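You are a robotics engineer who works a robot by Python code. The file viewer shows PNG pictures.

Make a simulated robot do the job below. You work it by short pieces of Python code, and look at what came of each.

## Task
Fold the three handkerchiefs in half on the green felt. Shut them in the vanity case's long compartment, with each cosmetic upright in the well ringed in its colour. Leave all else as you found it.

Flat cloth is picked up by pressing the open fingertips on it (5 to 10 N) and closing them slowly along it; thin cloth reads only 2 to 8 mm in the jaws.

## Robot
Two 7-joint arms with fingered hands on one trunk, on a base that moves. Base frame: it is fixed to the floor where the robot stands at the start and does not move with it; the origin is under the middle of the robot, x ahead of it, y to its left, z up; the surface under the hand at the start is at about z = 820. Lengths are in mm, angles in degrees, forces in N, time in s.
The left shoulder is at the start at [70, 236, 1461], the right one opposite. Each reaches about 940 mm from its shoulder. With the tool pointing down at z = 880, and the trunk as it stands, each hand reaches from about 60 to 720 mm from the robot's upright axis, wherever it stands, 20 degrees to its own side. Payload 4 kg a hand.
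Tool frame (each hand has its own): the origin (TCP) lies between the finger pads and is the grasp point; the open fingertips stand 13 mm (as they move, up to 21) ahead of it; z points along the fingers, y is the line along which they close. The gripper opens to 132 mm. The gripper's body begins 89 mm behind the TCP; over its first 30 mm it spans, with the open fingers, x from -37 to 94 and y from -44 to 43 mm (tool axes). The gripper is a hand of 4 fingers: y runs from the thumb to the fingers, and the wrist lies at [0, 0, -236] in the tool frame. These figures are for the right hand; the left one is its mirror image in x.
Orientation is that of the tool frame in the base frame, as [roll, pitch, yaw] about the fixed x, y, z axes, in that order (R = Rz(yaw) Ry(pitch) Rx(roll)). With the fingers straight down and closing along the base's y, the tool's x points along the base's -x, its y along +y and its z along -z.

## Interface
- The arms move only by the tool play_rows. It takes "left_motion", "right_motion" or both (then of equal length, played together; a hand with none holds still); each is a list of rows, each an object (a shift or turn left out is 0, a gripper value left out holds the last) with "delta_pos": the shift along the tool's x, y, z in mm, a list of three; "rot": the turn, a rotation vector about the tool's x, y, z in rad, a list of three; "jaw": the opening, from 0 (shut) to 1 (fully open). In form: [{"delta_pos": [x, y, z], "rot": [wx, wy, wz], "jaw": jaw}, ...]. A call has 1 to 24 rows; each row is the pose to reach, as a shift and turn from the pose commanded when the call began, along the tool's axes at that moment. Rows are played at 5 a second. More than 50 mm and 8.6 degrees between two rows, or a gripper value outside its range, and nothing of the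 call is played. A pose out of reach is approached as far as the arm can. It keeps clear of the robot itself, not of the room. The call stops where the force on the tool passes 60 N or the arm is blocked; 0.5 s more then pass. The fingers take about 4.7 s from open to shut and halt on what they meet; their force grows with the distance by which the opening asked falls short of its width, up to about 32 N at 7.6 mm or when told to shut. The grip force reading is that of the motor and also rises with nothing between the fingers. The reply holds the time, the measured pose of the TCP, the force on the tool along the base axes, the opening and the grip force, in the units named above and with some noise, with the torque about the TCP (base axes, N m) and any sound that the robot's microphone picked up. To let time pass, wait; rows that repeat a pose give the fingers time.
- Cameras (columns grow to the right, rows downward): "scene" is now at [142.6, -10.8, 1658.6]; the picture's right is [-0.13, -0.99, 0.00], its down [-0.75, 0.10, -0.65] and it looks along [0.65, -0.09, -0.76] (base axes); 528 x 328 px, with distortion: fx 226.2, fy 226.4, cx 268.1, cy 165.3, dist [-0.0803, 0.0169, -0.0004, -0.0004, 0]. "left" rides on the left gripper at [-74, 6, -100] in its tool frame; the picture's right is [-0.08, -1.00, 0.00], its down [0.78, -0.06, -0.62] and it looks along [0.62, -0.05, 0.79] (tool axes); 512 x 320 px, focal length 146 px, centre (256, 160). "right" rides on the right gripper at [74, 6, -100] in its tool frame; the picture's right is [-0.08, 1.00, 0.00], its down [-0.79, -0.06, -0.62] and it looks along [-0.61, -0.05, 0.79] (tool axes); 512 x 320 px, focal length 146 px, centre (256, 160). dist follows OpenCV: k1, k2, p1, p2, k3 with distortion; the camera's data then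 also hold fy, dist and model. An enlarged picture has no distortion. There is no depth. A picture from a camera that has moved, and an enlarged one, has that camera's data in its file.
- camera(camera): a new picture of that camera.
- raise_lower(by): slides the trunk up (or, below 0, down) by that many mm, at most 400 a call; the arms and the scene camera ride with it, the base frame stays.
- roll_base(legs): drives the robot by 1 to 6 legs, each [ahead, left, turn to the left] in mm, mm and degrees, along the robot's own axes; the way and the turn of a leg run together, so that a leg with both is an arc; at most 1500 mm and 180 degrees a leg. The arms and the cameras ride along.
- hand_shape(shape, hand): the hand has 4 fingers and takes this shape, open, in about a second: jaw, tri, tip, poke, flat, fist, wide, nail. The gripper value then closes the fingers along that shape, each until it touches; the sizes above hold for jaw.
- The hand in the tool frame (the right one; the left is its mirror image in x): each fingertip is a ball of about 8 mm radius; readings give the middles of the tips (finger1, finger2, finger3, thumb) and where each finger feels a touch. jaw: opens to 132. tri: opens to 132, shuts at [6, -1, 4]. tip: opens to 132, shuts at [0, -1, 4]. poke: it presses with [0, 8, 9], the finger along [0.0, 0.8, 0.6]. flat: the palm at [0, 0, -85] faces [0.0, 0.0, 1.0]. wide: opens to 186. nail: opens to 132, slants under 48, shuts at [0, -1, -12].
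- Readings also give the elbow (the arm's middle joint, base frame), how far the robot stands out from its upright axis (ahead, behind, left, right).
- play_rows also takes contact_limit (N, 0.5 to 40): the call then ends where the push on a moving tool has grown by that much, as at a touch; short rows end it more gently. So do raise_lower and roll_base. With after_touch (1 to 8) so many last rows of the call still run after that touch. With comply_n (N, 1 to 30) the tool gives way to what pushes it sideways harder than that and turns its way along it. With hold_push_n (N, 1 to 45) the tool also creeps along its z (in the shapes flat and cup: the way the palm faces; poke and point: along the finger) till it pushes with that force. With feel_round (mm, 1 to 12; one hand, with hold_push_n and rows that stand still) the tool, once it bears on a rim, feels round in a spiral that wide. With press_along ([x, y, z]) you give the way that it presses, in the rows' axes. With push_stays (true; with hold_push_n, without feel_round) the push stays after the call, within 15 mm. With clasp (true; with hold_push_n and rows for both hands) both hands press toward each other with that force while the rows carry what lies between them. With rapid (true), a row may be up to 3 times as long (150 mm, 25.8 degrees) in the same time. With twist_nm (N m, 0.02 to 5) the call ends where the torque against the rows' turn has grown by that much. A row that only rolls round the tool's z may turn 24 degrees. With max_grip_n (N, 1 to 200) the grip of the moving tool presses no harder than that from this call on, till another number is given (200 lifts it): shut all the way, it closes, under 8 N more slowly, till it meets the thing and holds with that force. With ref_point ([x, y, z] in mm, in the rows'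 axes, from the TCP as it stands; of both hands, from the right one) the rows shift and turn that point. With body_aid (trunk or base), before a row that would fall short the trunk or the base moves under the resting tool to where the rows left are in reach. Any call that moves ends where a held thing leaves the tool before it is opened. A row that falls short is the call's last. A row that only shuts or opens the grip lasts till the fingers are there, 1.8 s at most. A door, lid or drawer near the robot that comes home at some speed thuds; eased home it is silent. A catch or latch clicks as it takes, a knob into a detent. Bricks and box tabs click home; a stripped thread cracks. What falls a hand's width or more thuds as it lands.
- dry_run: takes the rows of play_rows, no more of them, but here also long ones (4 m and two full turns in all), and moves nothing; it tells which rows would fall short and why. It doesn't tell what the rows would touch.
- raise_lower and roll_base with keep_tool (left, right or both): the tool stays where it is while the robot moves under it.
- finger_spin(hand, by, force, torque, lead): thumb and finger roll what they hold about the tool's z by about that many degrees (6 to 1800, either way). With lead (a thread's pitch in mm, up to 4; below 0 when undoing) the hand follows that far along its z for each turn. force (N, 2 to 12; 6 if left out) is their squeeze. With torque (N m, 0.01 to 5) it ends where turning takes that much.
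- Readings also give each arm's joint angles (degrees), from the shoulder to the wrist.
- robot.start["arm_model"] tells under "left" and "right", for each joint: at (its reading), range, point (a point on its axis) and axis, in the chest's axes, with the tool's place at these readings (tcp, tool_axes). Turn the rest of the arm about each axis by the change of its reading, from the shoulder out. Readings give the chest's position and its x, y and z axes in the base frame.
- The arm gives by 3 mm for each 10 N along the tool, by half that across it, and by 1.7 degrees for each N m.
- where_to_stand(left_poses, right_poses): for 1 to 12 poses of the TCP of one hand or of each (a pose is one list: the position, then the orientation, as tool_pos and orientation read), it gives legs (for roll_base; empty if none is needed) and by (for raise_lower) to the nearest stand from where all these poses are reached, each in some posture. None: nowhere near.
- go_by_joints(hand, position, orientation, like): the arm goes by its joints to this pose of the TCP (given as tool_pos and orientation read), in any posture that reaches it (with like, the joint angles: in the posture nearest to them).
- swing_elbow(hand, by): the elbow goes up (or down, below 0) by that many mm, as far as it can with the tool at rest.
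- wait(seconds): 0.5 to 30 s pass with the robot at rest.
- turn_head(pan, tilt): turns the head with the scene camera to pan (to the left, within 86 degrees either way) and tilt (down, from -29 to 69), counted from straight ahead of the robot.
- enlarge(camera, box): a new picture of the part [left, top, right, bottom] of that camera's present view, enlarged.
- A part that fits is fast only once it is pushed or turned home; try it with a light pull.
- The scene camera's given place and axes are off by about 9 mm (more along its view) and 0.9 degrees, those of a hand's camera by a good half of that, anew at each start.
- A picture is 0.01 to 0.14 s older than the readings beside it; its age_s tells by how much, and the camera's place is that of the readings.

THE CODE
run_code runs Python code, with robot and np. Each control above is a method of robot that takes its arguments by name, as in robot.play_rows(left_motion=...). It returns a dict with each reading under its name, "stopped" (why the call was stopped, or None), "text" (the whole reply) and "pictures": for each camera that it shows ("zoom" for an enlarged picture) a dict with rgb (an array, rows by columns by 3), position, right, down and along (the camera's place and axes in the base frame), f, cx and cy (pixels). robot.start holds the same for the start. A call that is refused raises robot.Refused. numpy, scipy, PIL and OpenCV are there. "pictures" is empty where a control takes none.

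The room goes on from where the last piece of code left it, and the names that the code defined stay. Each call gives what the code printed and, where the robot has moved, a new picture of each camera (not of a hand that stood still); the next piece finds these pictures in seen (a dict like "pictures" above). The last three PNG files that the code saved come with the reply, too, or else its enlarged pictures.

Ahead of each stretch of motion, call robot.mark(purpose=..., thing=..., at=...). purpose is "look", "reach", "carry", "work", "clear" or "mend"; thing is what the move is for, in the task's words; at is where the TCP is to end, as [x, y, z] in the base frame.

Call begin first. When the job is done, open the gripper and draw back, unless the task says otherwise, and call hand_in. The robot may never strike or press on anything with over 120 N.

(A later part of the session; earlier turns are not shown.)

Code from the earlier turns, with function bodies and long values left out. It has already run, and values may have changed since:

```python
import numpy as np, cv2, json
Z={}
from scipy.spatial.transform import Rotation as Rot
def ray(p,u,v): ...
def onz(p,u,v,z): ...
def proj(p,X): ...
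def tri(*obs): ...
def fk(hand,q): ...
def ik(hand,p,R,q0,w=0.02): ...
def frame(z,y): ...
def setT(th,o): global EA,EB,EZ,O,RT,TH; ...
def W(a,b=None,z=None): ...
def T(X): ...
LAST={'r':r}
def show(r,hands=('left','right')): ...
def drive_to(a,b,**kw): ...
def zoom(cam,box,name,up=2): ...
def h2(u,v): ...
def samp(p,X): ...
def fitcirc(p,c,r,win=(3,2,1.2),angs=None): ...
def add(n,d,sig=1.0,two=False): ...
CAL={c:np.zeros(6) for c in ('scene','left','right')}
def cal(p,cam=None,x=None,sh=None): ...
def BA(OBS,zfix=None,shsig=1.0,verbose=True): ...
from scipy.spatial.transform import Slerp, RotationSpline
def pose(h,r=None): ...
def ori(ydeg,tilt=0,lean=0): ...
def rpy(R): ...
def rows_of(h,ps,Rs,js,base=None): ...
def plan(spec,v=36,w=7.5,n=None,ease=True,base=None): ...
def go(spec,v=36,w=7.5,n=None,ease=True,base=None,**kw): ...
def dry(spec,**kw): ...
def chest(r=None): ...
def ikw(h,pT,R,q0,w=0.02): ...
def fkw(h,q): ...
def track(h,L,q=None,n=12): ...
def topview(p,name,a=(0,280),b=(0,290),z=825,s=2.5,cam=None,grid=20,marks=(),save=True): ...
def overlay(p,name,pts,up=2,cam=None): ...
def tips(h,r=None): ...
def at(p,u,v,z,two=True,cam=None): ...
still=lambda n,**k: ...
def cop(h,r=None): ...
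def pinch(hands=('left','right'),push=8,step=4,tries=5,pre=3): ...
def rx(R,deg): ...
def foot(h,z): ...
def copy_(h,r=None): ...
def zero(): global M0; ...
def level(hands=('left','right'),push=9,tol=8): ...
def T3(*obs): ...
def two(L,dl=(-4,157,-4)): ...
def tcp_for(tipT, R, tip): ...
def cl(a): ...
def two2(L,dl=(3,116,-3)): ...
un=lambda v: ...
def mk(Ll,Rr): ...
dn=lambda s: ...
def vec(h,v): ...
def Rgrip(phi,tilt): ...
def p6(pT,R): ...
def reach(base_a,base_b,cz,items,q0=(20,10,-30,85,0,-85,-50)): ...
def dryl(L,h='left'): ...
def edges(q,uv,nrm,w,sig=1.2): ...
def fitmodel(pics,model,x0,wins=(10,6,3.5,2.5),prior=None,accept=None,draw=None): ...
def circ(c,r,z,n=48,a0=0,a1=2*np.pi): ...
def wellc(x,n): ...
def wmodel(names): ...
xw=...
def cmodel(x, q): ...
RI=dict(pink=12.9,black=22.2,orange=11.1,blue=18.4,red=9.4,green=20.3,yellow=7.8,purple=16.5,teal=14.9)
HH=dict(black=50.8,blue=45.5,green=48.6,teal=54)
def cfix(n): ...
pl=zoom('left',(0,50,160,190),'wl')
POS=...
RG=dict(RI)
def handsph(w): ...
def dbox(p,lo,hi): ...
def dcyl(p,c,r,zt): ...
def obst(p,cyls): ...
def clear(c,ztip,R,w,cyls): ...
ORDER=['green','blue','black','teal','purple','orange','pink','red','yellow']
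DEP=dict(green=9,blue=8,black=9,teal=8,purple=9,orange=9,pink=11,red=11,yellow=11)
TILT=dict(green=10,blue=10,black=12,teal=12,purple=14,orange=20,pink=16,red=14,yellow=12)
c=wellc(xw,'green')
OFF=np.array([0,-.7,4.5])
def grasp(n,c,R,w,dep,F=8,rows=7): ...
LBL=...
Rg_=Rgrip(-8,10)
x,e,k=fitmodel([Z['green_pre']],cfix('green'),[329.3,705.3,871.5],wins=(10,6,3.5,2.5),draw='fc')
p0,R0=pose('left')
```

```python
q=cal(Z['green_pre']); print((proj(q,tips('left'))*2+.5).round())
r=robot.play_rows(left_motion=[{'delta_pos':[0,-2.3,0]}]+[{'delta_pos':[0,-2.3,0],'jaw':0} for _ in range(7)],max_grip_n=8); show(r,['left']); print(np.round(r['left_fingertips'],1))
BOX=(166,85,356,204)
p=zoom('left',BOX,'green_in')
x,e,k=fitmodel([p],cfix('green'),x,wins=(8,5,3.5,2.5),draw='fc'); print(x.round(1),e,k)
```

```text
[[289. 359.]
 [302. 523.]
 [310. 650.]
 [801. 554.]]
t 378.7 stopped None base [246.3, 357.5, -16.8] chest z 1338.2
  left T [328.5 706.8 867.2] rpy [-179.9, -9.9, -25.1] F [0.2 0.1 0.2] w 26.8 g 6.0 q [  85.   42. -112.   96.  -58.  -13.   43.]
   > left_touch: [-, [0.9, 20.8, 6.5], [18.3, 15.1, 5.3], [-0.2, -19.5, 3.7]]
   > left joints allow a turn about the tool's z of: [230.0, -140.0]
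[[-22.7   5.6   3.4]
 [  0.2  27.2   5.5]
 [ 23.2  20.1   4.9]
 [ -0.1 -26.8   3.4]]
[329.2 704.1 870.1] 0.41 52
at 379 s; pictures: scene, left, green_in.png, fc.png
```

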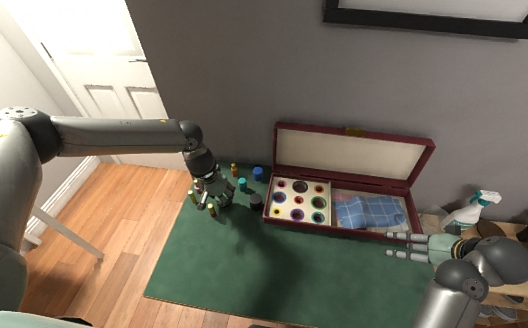

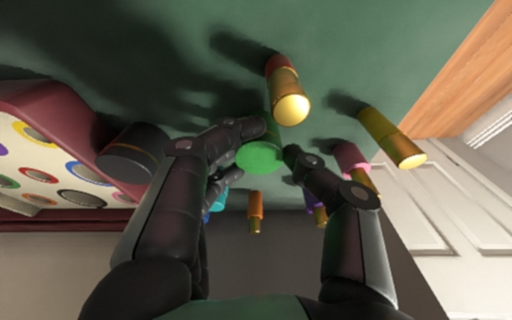

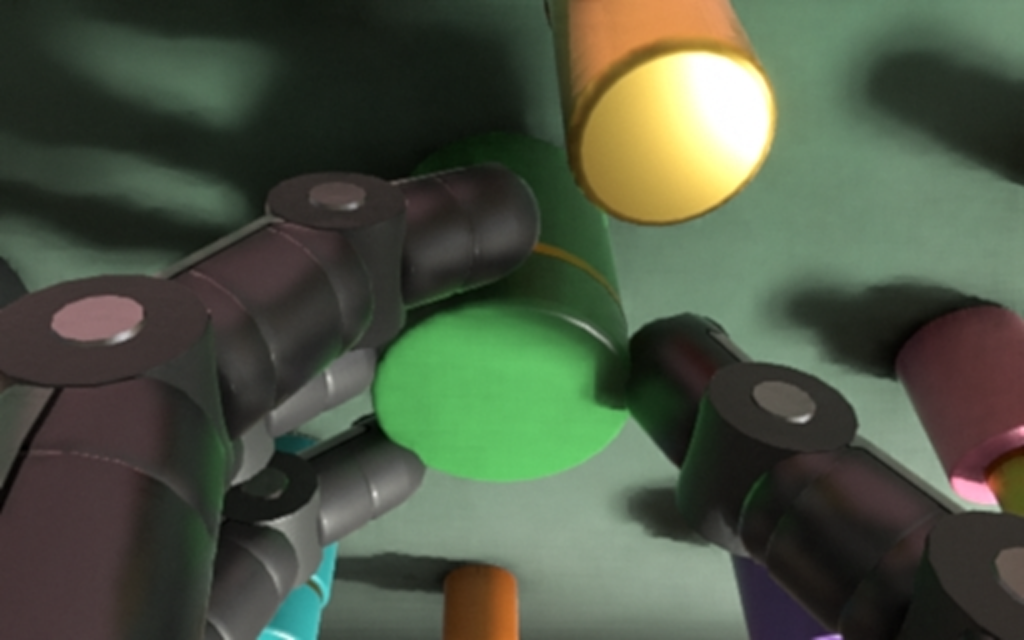

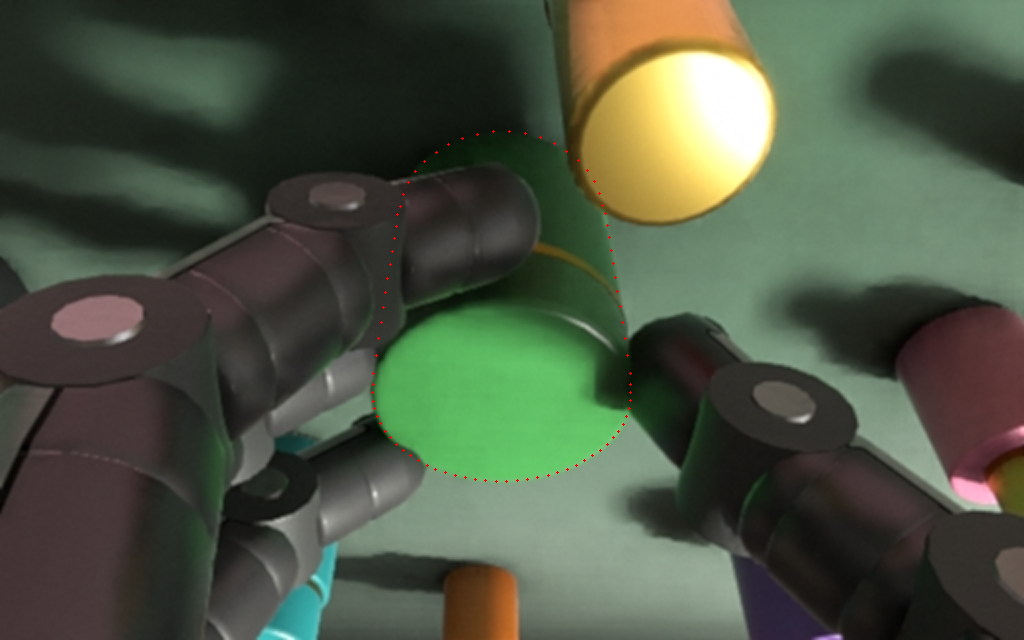

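```python
OFF=np.array([-3,2.3,4.5]); DL=np.array([-7.7,-4.2,.8,0]); HELD={}
def sethold(n,x):
    p0,R0=pose('left'); HELD.update(n=n,bot=R0.T@(W(x[0],x[1],x[2]-HH[n])-p0),ax=R0.T@np.array([0,0,1.]))
def carry(n,phi,tilt,zc,hov=10,via=None,v=36):
    R=Rgrip(phi,tilt); p0,R0=pose('left'); c=wellc(xw+DL,n); t=tcp_for(c+[0,0,hov],R,HELD['bot']); s=T(p0)
    zt=tcp_for([0,0,zc],R,HELD['bot'])[2]; S=Slerp([0,1],Rot.from_matrix([R0,R])); d=t-s; d[2]=0; u=d/np.linalg.norm(d)
    L=[(s+[0,0,.62*(zt-s[2])],R0),(np.r_[(s+u*28)[:2],zt],S(.08).as_matrix())]+([(np.r_[via,zt],S(.5).as_matrix())] if via else [])+[(np.r_[(t-u*24)[:2],zt],S(.95).as_matrix()),(t,R)]
    m=plan({'left':L},v=v); tx=robot.dry_run(**m)['text']; print(len(m['left_motion']),tx.split('\n')[0])
    if 'every row is in reach' not in tx: return None
    robot.mark(purpose='carry',thing=LBL[n],at=W(t-[0,0,hov+18]).tolist())
    r=robot.play_rows(**m); show(r,['left']); return r
sethold('green',x); print(HELD)
r=carry('green',-50,10,890)
if r: 
    p=zoom('left',(116,20,396,215),'hv'); zoom('scene',(270,170,350,230),'zs')
```

```text
{'n': 'green', 'bot': array([-6.781,  2.604, 45.195]), 'ax': array([ 0.172, -0.002, -0.985])}
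14 every row is in reach
t 382.1 stopped None base [246.3, 357.6, -16.8] chest z 1339.0
  left T [367.4 364.4 906.9] rpy [-179.8, -10.3, -67.0] F [ 0.1  0.2 -0.8] w 25.1 g 8.2 q [  87.   -7. -111.   60.  -60.    4.   19.]
   > left_touch: [-, [1.2, 20.6, 5.9], [18.6, 16.1, 5.4], [1.1, -19.5, 3.4]]
   > left joints allow a turn about the tool's z of: [220.0, -200.0]
at 382 s; pictures: scene, left, hv.png, zs.png
```

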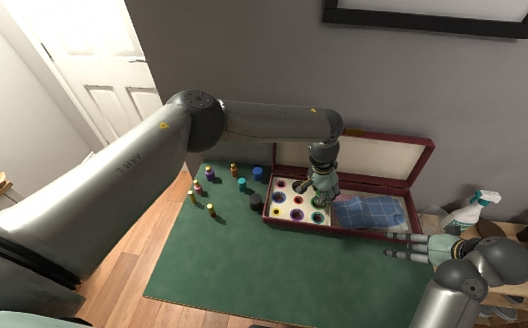

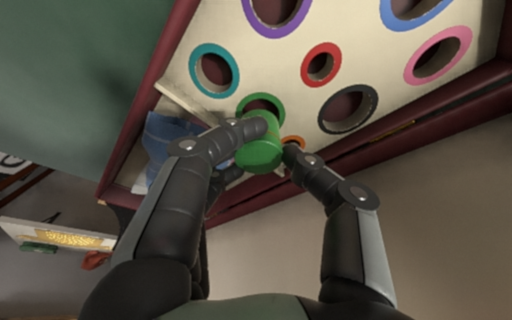

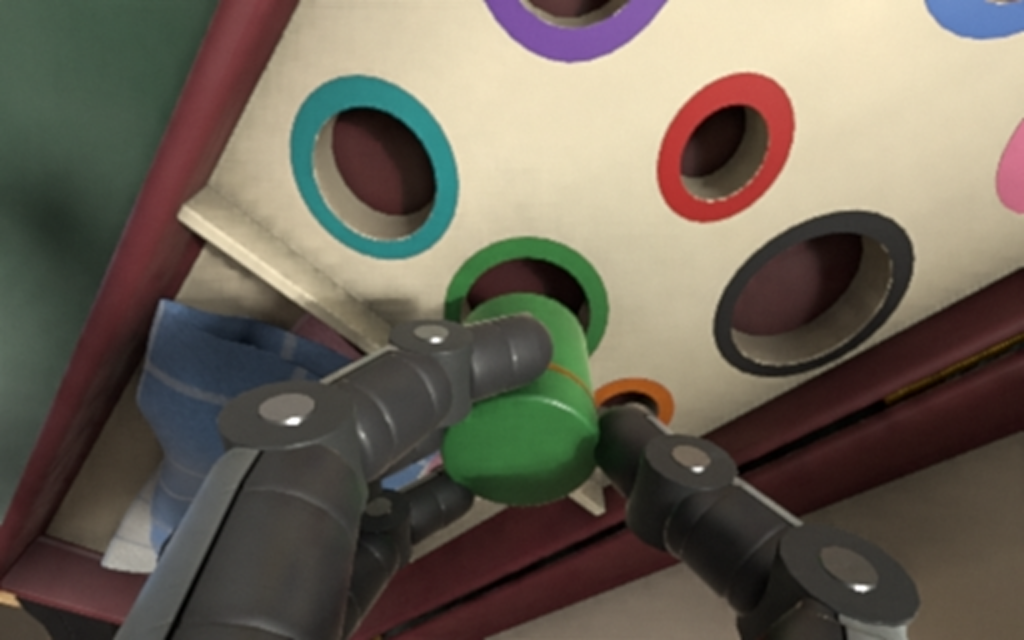

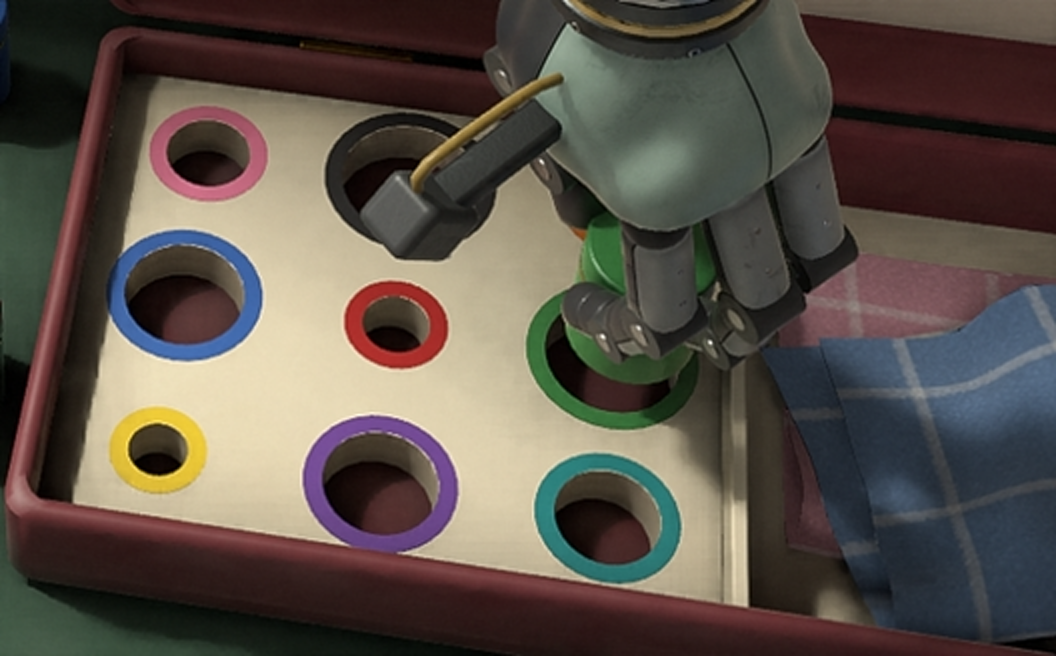

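```python
SEC={n:[(RI[n],0,HH[n])] for n in ('green','blue','black')}
def tmodel(n):
    def f(x,q):   # bottom centre a,b,z, lean toward a, lean toward b (deg)
        Rm=Rot.from_rotvec(np.radians([-x[4],x[3],0])).as_matrix(); o=Rm.T@(T(q['position'])-x[:3]); D=np.hypot(o[0],o[1]); ph=np.arctan2(o[1],o[0]); out=[]
        for j,(r,z0,z1) in enumerate(SEC[n]):
            al=np.arccos(min(.99,r/D)); zs=np.linspace(z0+2.5,z1-2.5,max(5,int((z1-z0)/3)))
            out+=[np.stack([np.full(len(zs),r*np.cos(ph+s*al)),np.full(len(zs),r*np.sin(ph+s*al)),zs],1) for s in (-1,1)]
            if j==0: out.append(circ([0,0],r-.3,.5,24,ph-al,ph+al))
            if j==len(SEC[n])-1: out.append(circ([0,0],r-.3,z1-.6,32,ph+al,ph+2*np.pi-al))
        return [c@Rm.T+x[:3] for c in out]
    return f
def held_now():
    p0,R0=pose('left'); ax=RT.T@R0@HELD['ax']; return np.r_[T(p0+R0@HELD['bot']),np.degrees(ax[0]),np.degrees(ax[1])]
def align(n,names,box=(116,20,396,215),box2=BOX):
    p=zoom('left',box,'hv'); 
    xx,e,k=fitmodel([p],wmodel(names),xw+DL,wins=(16,10,6,3,2.5),draw='fw'); print('tray',xx.round(1),e,k,'offset',(xx-xw).round(1))
    p2=zoom('left',box2,'hv2'); x0=held_now()
    y,e,k=fitmodel([p2],tmodel(n),x0,wins=(8,5,3.5,2.5),prior=lambda y:np.r_[(y[:3]-x0[:3])*.5,(y[3:]-x0[3:])*.5],draw='fc'); print('held: expected',x0.round(1),'fit',y.round(1),e,k)
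    c=wellc(xx,n); print('well',c.round(1),'shift needed',(c-y[:3]).round(1),'by expected',(c-x0[:3]).round(1)); return c,y,x0,xx
c,y,x0,xx=align('green',['teal','red','black','green','purple'])
```

```text
tray [367.5 434.5 847.4  -1.5] 0.09 193 offset [-7.5 -2.6 -2.  -0.1]
held: expected [366.5 361.8 861.2  -0.3   0.2] fit [366.7 361.4 860.9  -0.8   0. ] 0.55 58
well [365.7 364.1 847.4] shift needed [ -1.    2.7 -13.5] by expected [ -0.8   2.3 -13.8]
at 382 s; pictures: fw.png, hv2.png, fc.png
```

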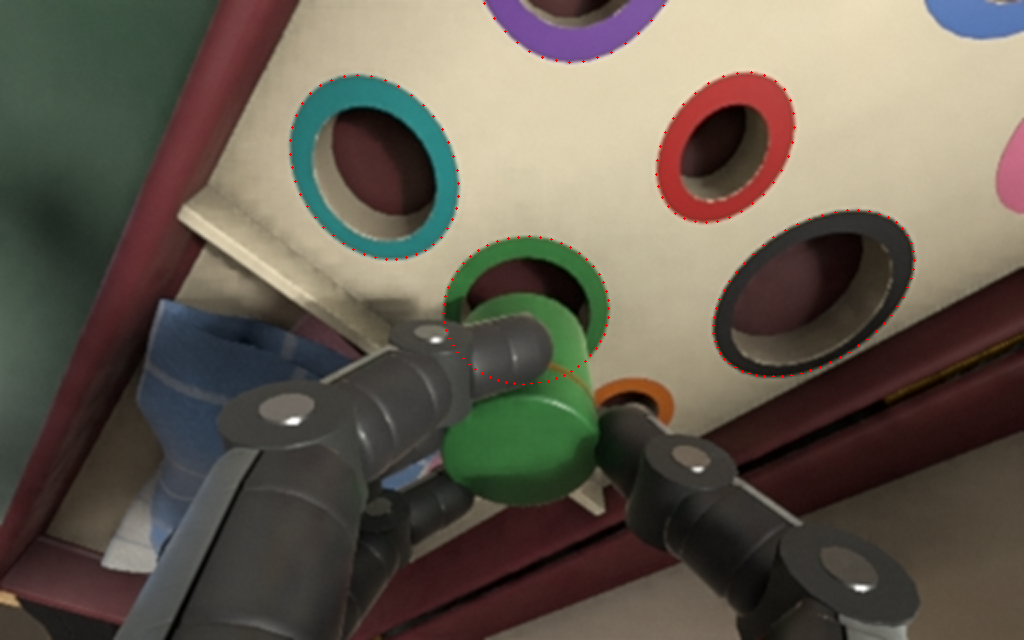

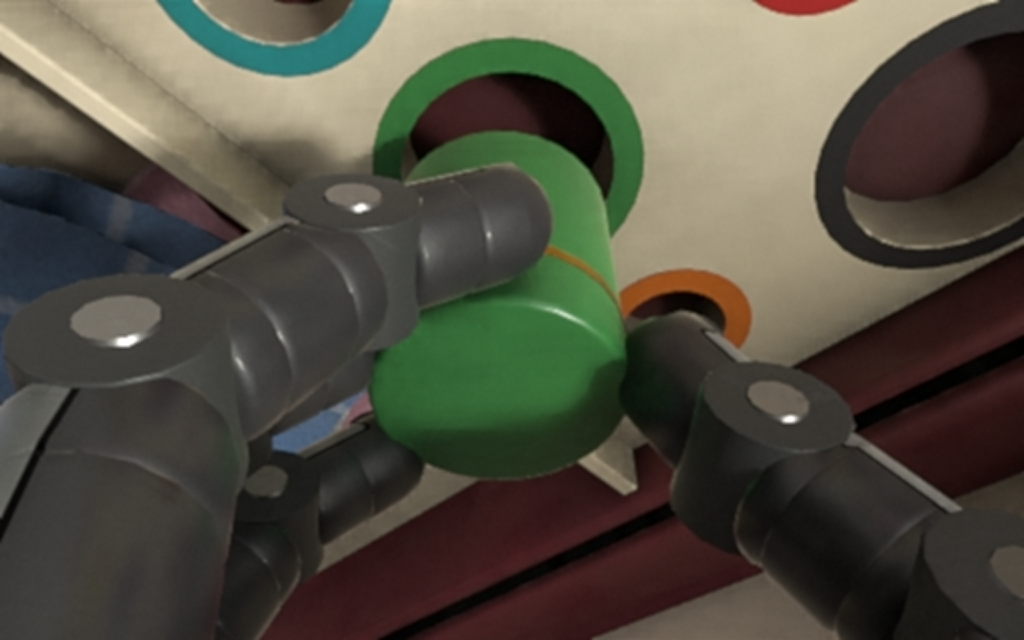

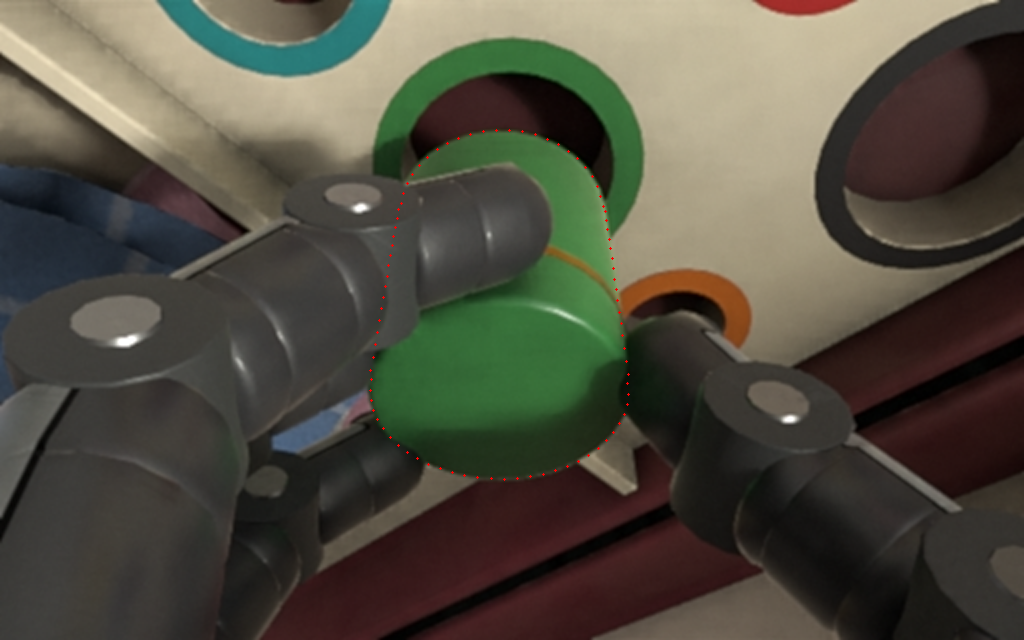

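```python
def insert(sh,extra=20.5,lim=4):
    D=-sh[2]; zs=[D*.35,D*.7]+list(np.arange(D,D+extra+.1,3.5))+[D+extra+1]
    rows=[{'delta_pos':vec('left',[sh[0]*min(1,(i+1)/1.5),sh[1]*min(1,(i+1)/1.5),-z]).round(2).tolist()} for i,z in enumerate(zs)]
    z0=T(pose('left')[0])[2]; r=robot.play_rows(left_motion=rows,contact_limit=lim); show(r,['left']); dz=z0-T(pose('left')[0])[2]-D
    print('below the rim by',round(dz,1)); return r,dz
r,dz=insert([-.9,2.5,-13.6])
p=zoom('left',BOX,'zl'); zoom('scene',(290,185,340,225),'zs')
```

```text
t 384.6 stopped stopped in row 9 (left hand): the force on the tool changed by as much as was asked; the commanded pose now lies on the row's line, as far along as the tool got base [246.3, 357.6, -16.7] chest z 1338.9
  left T [366.9 366.  875.7] rpy [-179.9, -10.3, -67.0] F [ 0.2 -0.2  0.9] w 25.1 g 8.5 q [  84.   -8. -113.   57.  -58.    3.   18.]
   > left_touch: [-, [0.5, 20.9, 6.3], [19.0, 16.2, 4.8], [0.8, -18.8, 4.8]]
   > left joints allow a turn about the tool's z of: [210.0, -220.0]
   > stopped in row 9 (left hand): the force on the tool changed by as much as was asked; the commanded pose now lies on the row's line, as far along as the tool got
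below the rim by 17.6
at 385 s; pictures: scene, left, zl.png, zs.png
```

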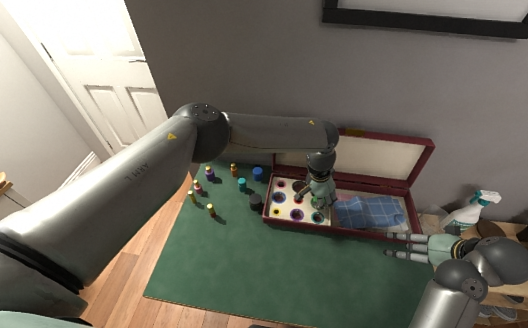

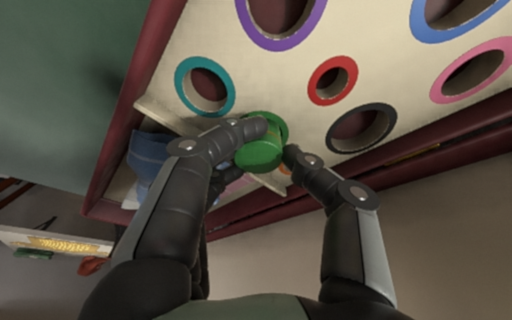

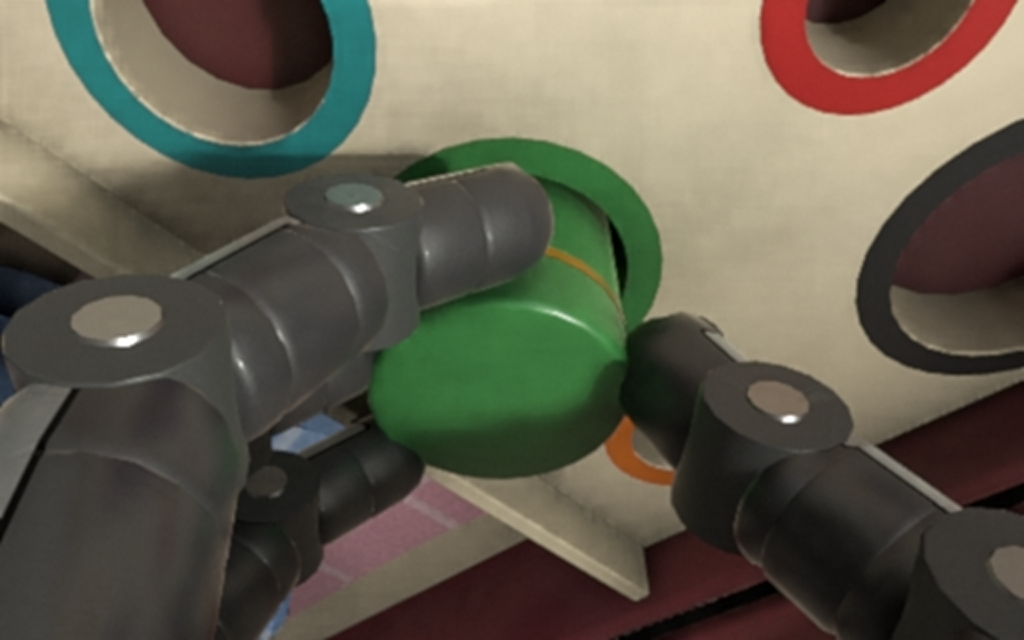

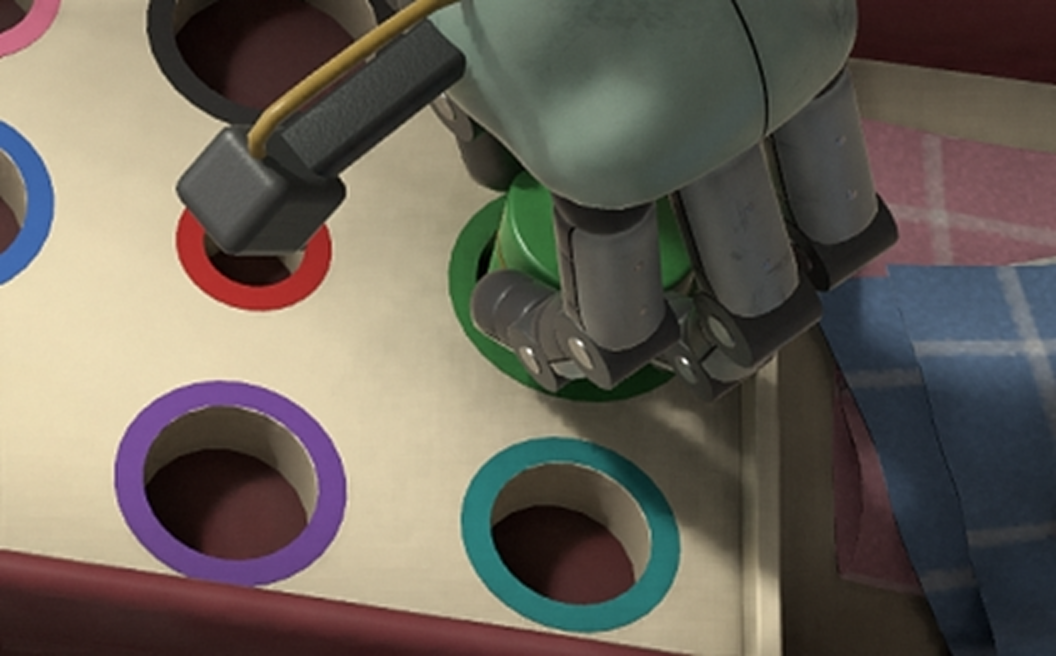

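```python
DONE=['green']; DL=np.array([-7.6,-3.4,-1,0])
def cyls(skip=()):
    cy={k:(POS[k],RI[k],821.5+HH[k]) for k in ORDER if k not in DONE and k not in skip}
    cy.update({k:(wellc(xw,k),RI[k],831.4+HH[k]) for k in DONE if k not in skip}); return cy
def pathclear(m,w,skip=(),held=None):
    p0,R0=pose('left'); best=(99,'',0); cy=cyls(skip)
    for i,row in enumerate(m['left_motion']):
        p=T(p0+R0@np.array(row['delta_pos']))-DL[:3]; Rt=RT.T@R0@Rot.from_rotvec(row['rot']).as_matrix()
        for s,r in handsph(w):
            d,k=obst(p+Rt@(s+[-3,2.3,0]),cy); best=min(best,(round(float(d-r),1),k,i))
    return best
def release(n,w):
    robot.mark(purpose='clear',thing=LBL[n],at=(pose('left')[0]+[0,0,40]).tolist())
    r=robot.play_rows(left_motion=[{'jaw':w/132}]); show(r,['left']); print(np.round(r['left_fingertips'],1)); return r
def tohover(n,phi,w,prev,via=(),zc=935,back=10,hov=48,v=38,run=True):
    R=Rgrip(phi,TILT[n]); p0,R0=pose('left'); s=T(p0); S=Slerp([0,1],Rot.from_matrix([R0,R]))
    top=np.array([*POS[n],821.5+HH[n]])+DL[:3]; t=tcp_for(top+[0,0,hov],R,OFF); hd=np.array([np.cos(np.radians(phi)),np.sin(np.radians(phi)),0]); t=t-back*hd
    L=[(s+[0,0,26],R0,None)]+[(np.array([a,b,z]),S(f).as_matrix(),w) for a,b,z,f in via]+[(t,R,w)]
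    m=plan({'left':L},v=v); tx=robot.dry_run(**m)['text']; pc=pathclear(m,w,skip=(prev,)); print(len(m['left_motion']),tx.split('\n')[0],pc)
    if 'every row is in reach' not in tx or pc[0]<0 or not run: return None
    robot.mark(purpose='reach',thing=LBL[n],at=W(tcp_for(top-[0,0,DEP[n]],R,OFF)).tolist())
    r=robot.play_rows(**m); show(r,['left']); return r
def locate(n,box=(176,60,346,166)):
    p=zoom('left',box,n+'_hv'); x0=np.r_[np.array([*POS[n],821.5])+DL[:3],0,0]
    y,e,k=fitmodel([p],tmodel(n),x0,wins=(16,10,6,3.5,2.5),prior=lambda y:np.r_[(y[2]-x0[2])*.4,y[3:]*20],draw='fc'); print(n,'base at',y.round(1),e,k,'offset',(y-x0).round(1)[:3]+DL[:3])
    return y[:3]+[0,0,HH[n]]
r=release('green',49)
r=tohover('blue',-55,49,'green',via=[(368,420,935,.2),(385,560,935,.7)])
if r: c=locate('blue'); zoom('scene',(255,170,345,230),'zs')
```

```text
t 387.0 stopped None base [246.3, 357.5, -16.8] chest z 1339.0
  left T [366.6 368.2 875.3] rpy [-179.9, -10.3, -67.0] F [ 0.   0.3 -0.1] w 47.5 g 0.1 q [  84.   -7. -113.   57.  -58.    3.   18.]
   > left joints allow a turn about the tool's z of: [210.0, -220.0]
[[-23.1  31.6   5.8]
 [ -0.4  33.    5.9]
 [ 22.7  32.1   5.5]
 [  0.4 -33.8   3.3]]
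11 every row is in reach (16.6, 'wall', 10)
t 389.7 stopped None base [246.3, 357.5, -16.7] chest z 1338.6
  left T [465.7 607.7 919. ] rpy [179.7, -10.0, -72.2] F [-0.1  0.1 -0.1] w 47.3 g 0.1 q [  90.   15. -116.   55.  -58.   17.  -10.]
   > left joints allow a turn about the tool's z of: [180.0, -210.0]
blue base at [466.7 602.  826.   -0.    0. ] 0.41 81 offset [-9.1 -1.   4.5]
at 390 s; pictures: scene, left, blue_hv.png, fc.png, zs.png
```

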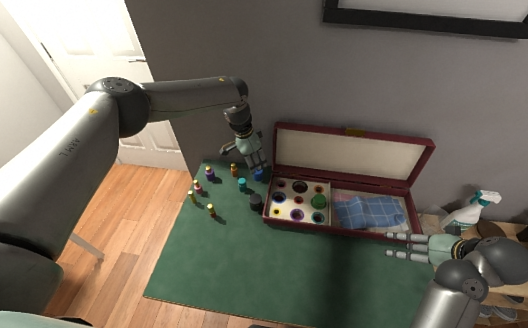

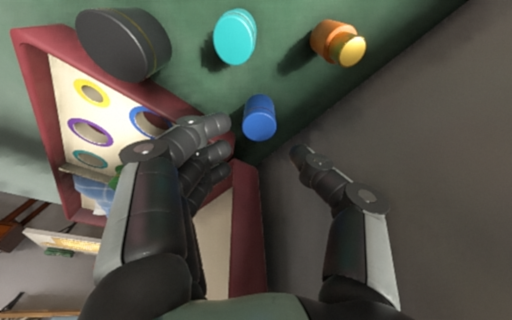

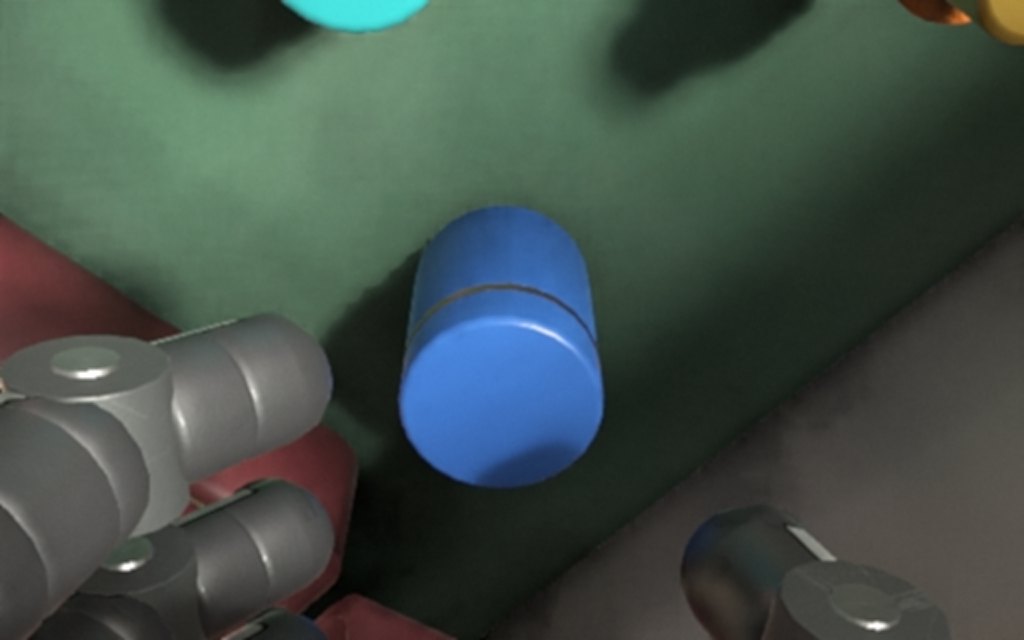

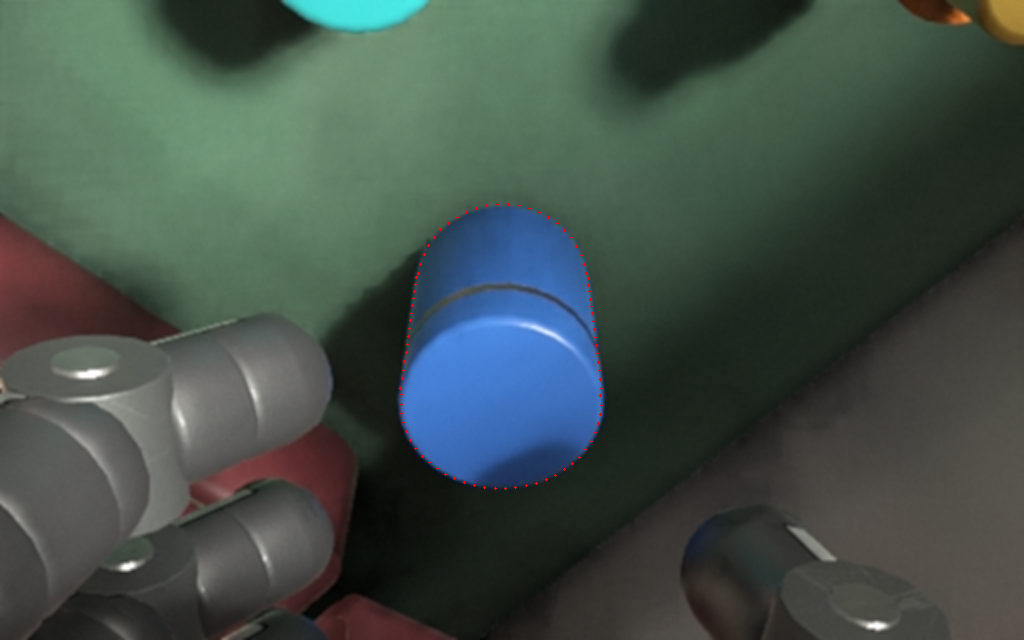

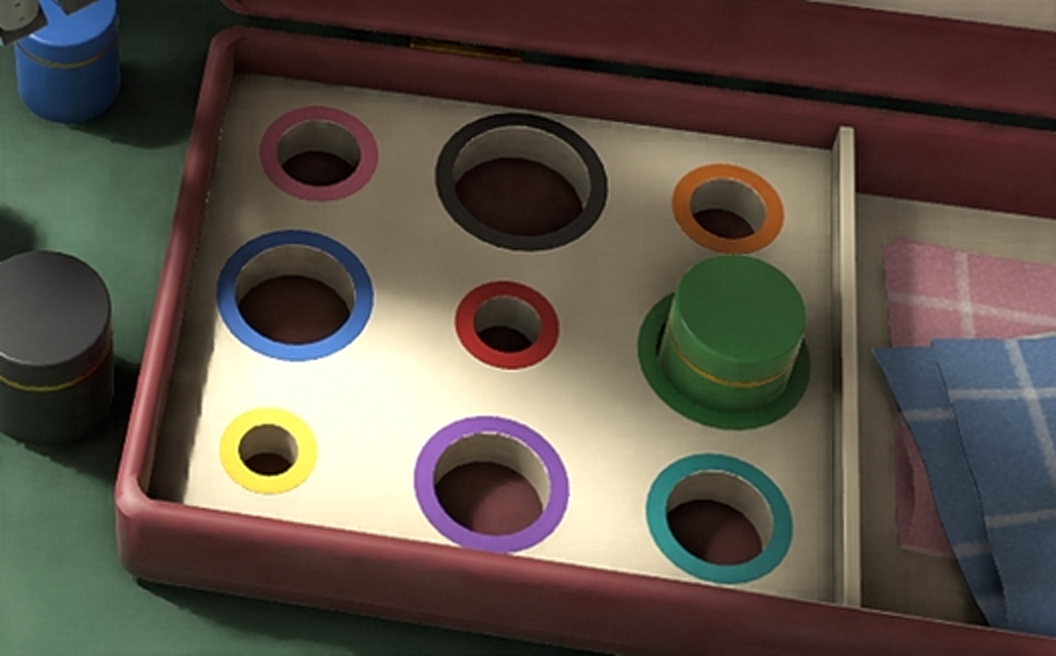

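```python
def shapefit(n,pics,x0,sec,zb,wins=(8,5,3.5,2.5),zw=3):
    """two-section outline: free a,b,z and section radii/heights"""
    def f(x,q):
        SEC['_']=[(x[3],0,x[5])]+([(x[4],x[5],x[6])] if len(sec)>1 else [])
        return tm(np.r_[x[:3],0,0],q)
    ns=[max(5,int((z1-z0)/3)) for r,z0,z1 in sec]
    def tm(x,q):
        o=T(q['position'])-x[:3]; D=np.hypot(o[0],o[1]); ph=np.arctan2(o[1],o[0]); out=[]
        for j,(r,z0,z1) in enumerate(SEC['_']):
            al=np.arccos(min(.99,r/D)); zs=np.linspace(z0+2.5,z1-2.5,ns[j])
            out+=[np.stack([np.full(len(zs),r*np.cos(ph+s*al)),np.full(len(zs),r*np.sin(ph+s*al)),zs],1) for s in (-1,1)]
            if j==0: out.append(circ([0,0],r-.3,.5,24,ph-al,ph+al))
            if j==len(SEC['_'])-1: out.append(circ([0,0],r-.3,z1-.6,32,ph+al,ph+2*np.pi-al))
        return [c+x[:3] for c in out]
    y0=np.r_[x0[:2],zb,sec[0][0],sec[-1][0],sec[0][2],sec[-1][2]]
    y,e,k=fitmodel(pics,f,y0,wins=wins,prior=lambda y:np.r_[(y[2]-zb)*zw,(y[5]-y0[5])*3,(y[3:5]-y0[3:5])*.5],draw='fc'); return y,e,k
for zb in (821,824): print(shapefit('blue',[Z['blue_hv']],[467,600],[(18.3,0,32),(18.8,32,45.5)],zb))
print(shapefit('blue',[Z['cos2']],POS['blue'],[(18.3,0,32),(18.8,32,45.5)],821.5))
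print(shapefit('green',[Z['g1']],[329,705],[(20.3,0,34),(20.5,34,48.6)],822.3))
pl=zoom('left',(40,50,200,190),'wl'); x,e,k=fitmodel([pl],wmodel(['yellow','purple','teal']),xw+DL,wins=(16,10,6,3,2.5),draw='fw'); print((x-xw).round(1),e,k)
```

```text
(array([468.825, 599.345, 821.004,  19.355,  19.279,  32.   ,  45.299]), 0.12, 86)
(array([467.799, 600.587, 824.002,  19.037,  18.961,  32.   ,  44.583]), 0.12, 86)
(array([475.824, 602.956, 821.5  ,  19.056,  18.854,  32.   ,  45.402]), 0.14, 82)
(array([330.245, 704.885, 822.299,  20.979,  19.914,  34.   ,  48.498]), 0.22, 77)
[-6.3 -0.8 -0.  -0.4] 0.11 122
at 390 s; pictures: fc.png, wl.png, fw.png
```

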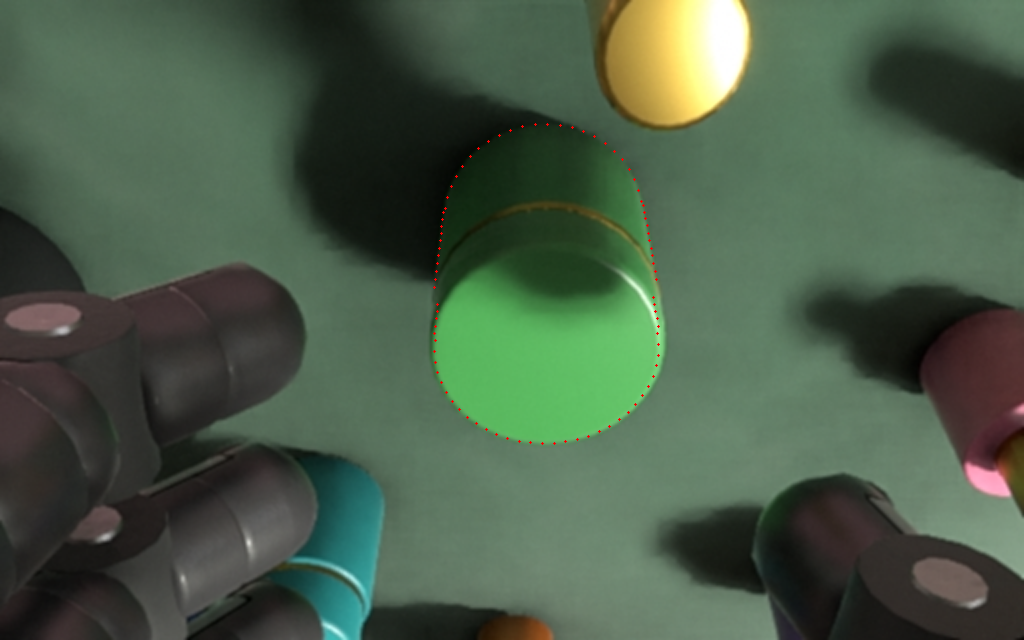

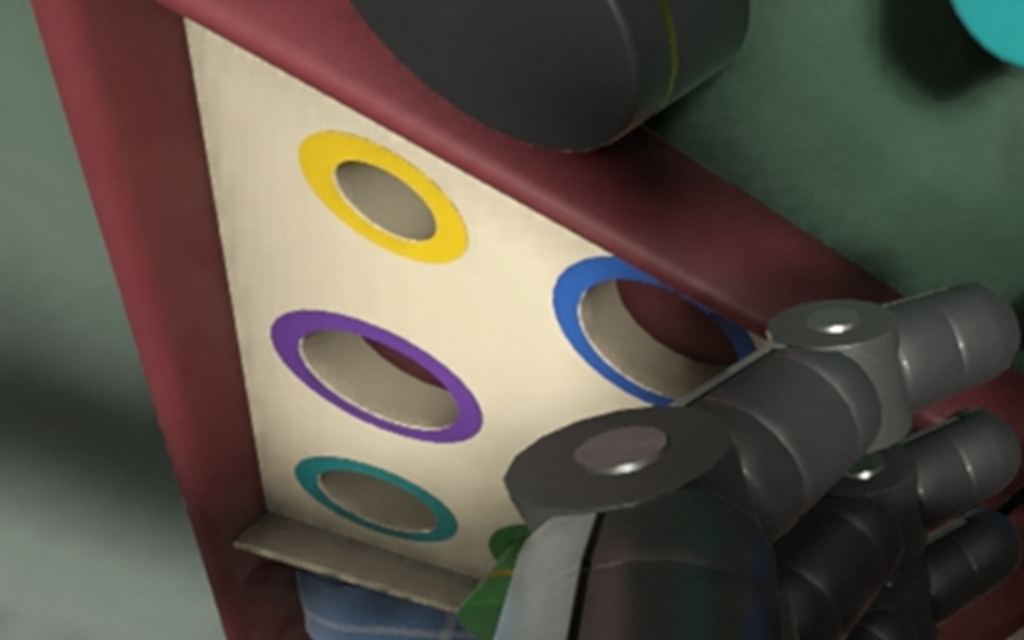

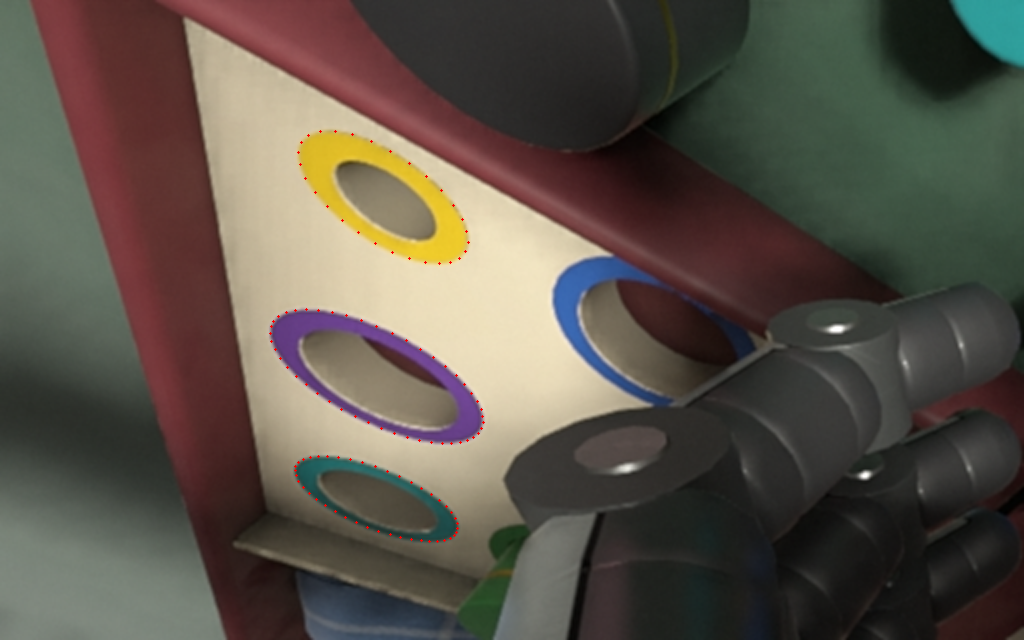

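```python
RI.update(blue=19.1,green=20.8,black=22.6,teal=15.5,purple=17.2,pink=13.7,orange=11.9,red=10.1,yellow=8.6); HH['blue']=45.0
SEC={n:[(RI[n],0,HH[n])] for n in ('green','blue','black')}
def descend(n,top,phi,w):
    R=Rgrip(phi,TILT[n]); t=tcp_for(np.array(top)-[0,0,DEP[n]],R,OFF)
    m=plan({'left':[(t+[0,0,DEP[n]+16],R,w),(t,R,w)]},v=18); pc=pathclear(m,w,skip=(n,)); print(pc)
    if pc[0]<-2.5: return None
    r=robot.play_rows(**m); show(r,['left']); return r
def pre(n,top,box=BOX):
    p=zoom('left',box,n+'_pre'); x0=np.r_[np.array(top)-[0,0,HH[n]],0,0]
    y,e,k=fitmodel([p],tmodel(n),x0,wins=(10,6,3.5,2.5),prior=lambda y:np.r_[(y[2]-x0[2])*1.5,y[3:]*20],draw='fc'); top=y[:3]+[0,0,HH[n]]
    p0,R0=pose('left'); g=R0.T@(W(top-[0,0,DEP[n]])-p0); print('top',top.round(1),e,k,'grip point off centre by',(g-OFF).round(1)); return top,g-OFF
top=[468.1,600.2,868]
r=descend('blue',top,-55,49)
if r: top,dg=pre('blue',top)
```

```text
(6.8, 'left', 4)
t 391.0 stopped None base [246.3, 357.6, -16.8] chest z 1338.6
  left T [471.9 599.8 865.1] rpy [179.8, -10.0, -72.2] F [-0.   0.1  0.2] w 47.3 g 0.2 q [  84.   10. -119.   44.  -54.   18.  -13.]
   > left joints allow a turn about the tool's z of: [180.0, -360.0]
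top [468.9 599.6 867.6] 0.18 85 grip point off centre by [0.5 0.2 0.6]
at 391 s; pictures: scene, left, blue_pre.png, fc.png
```

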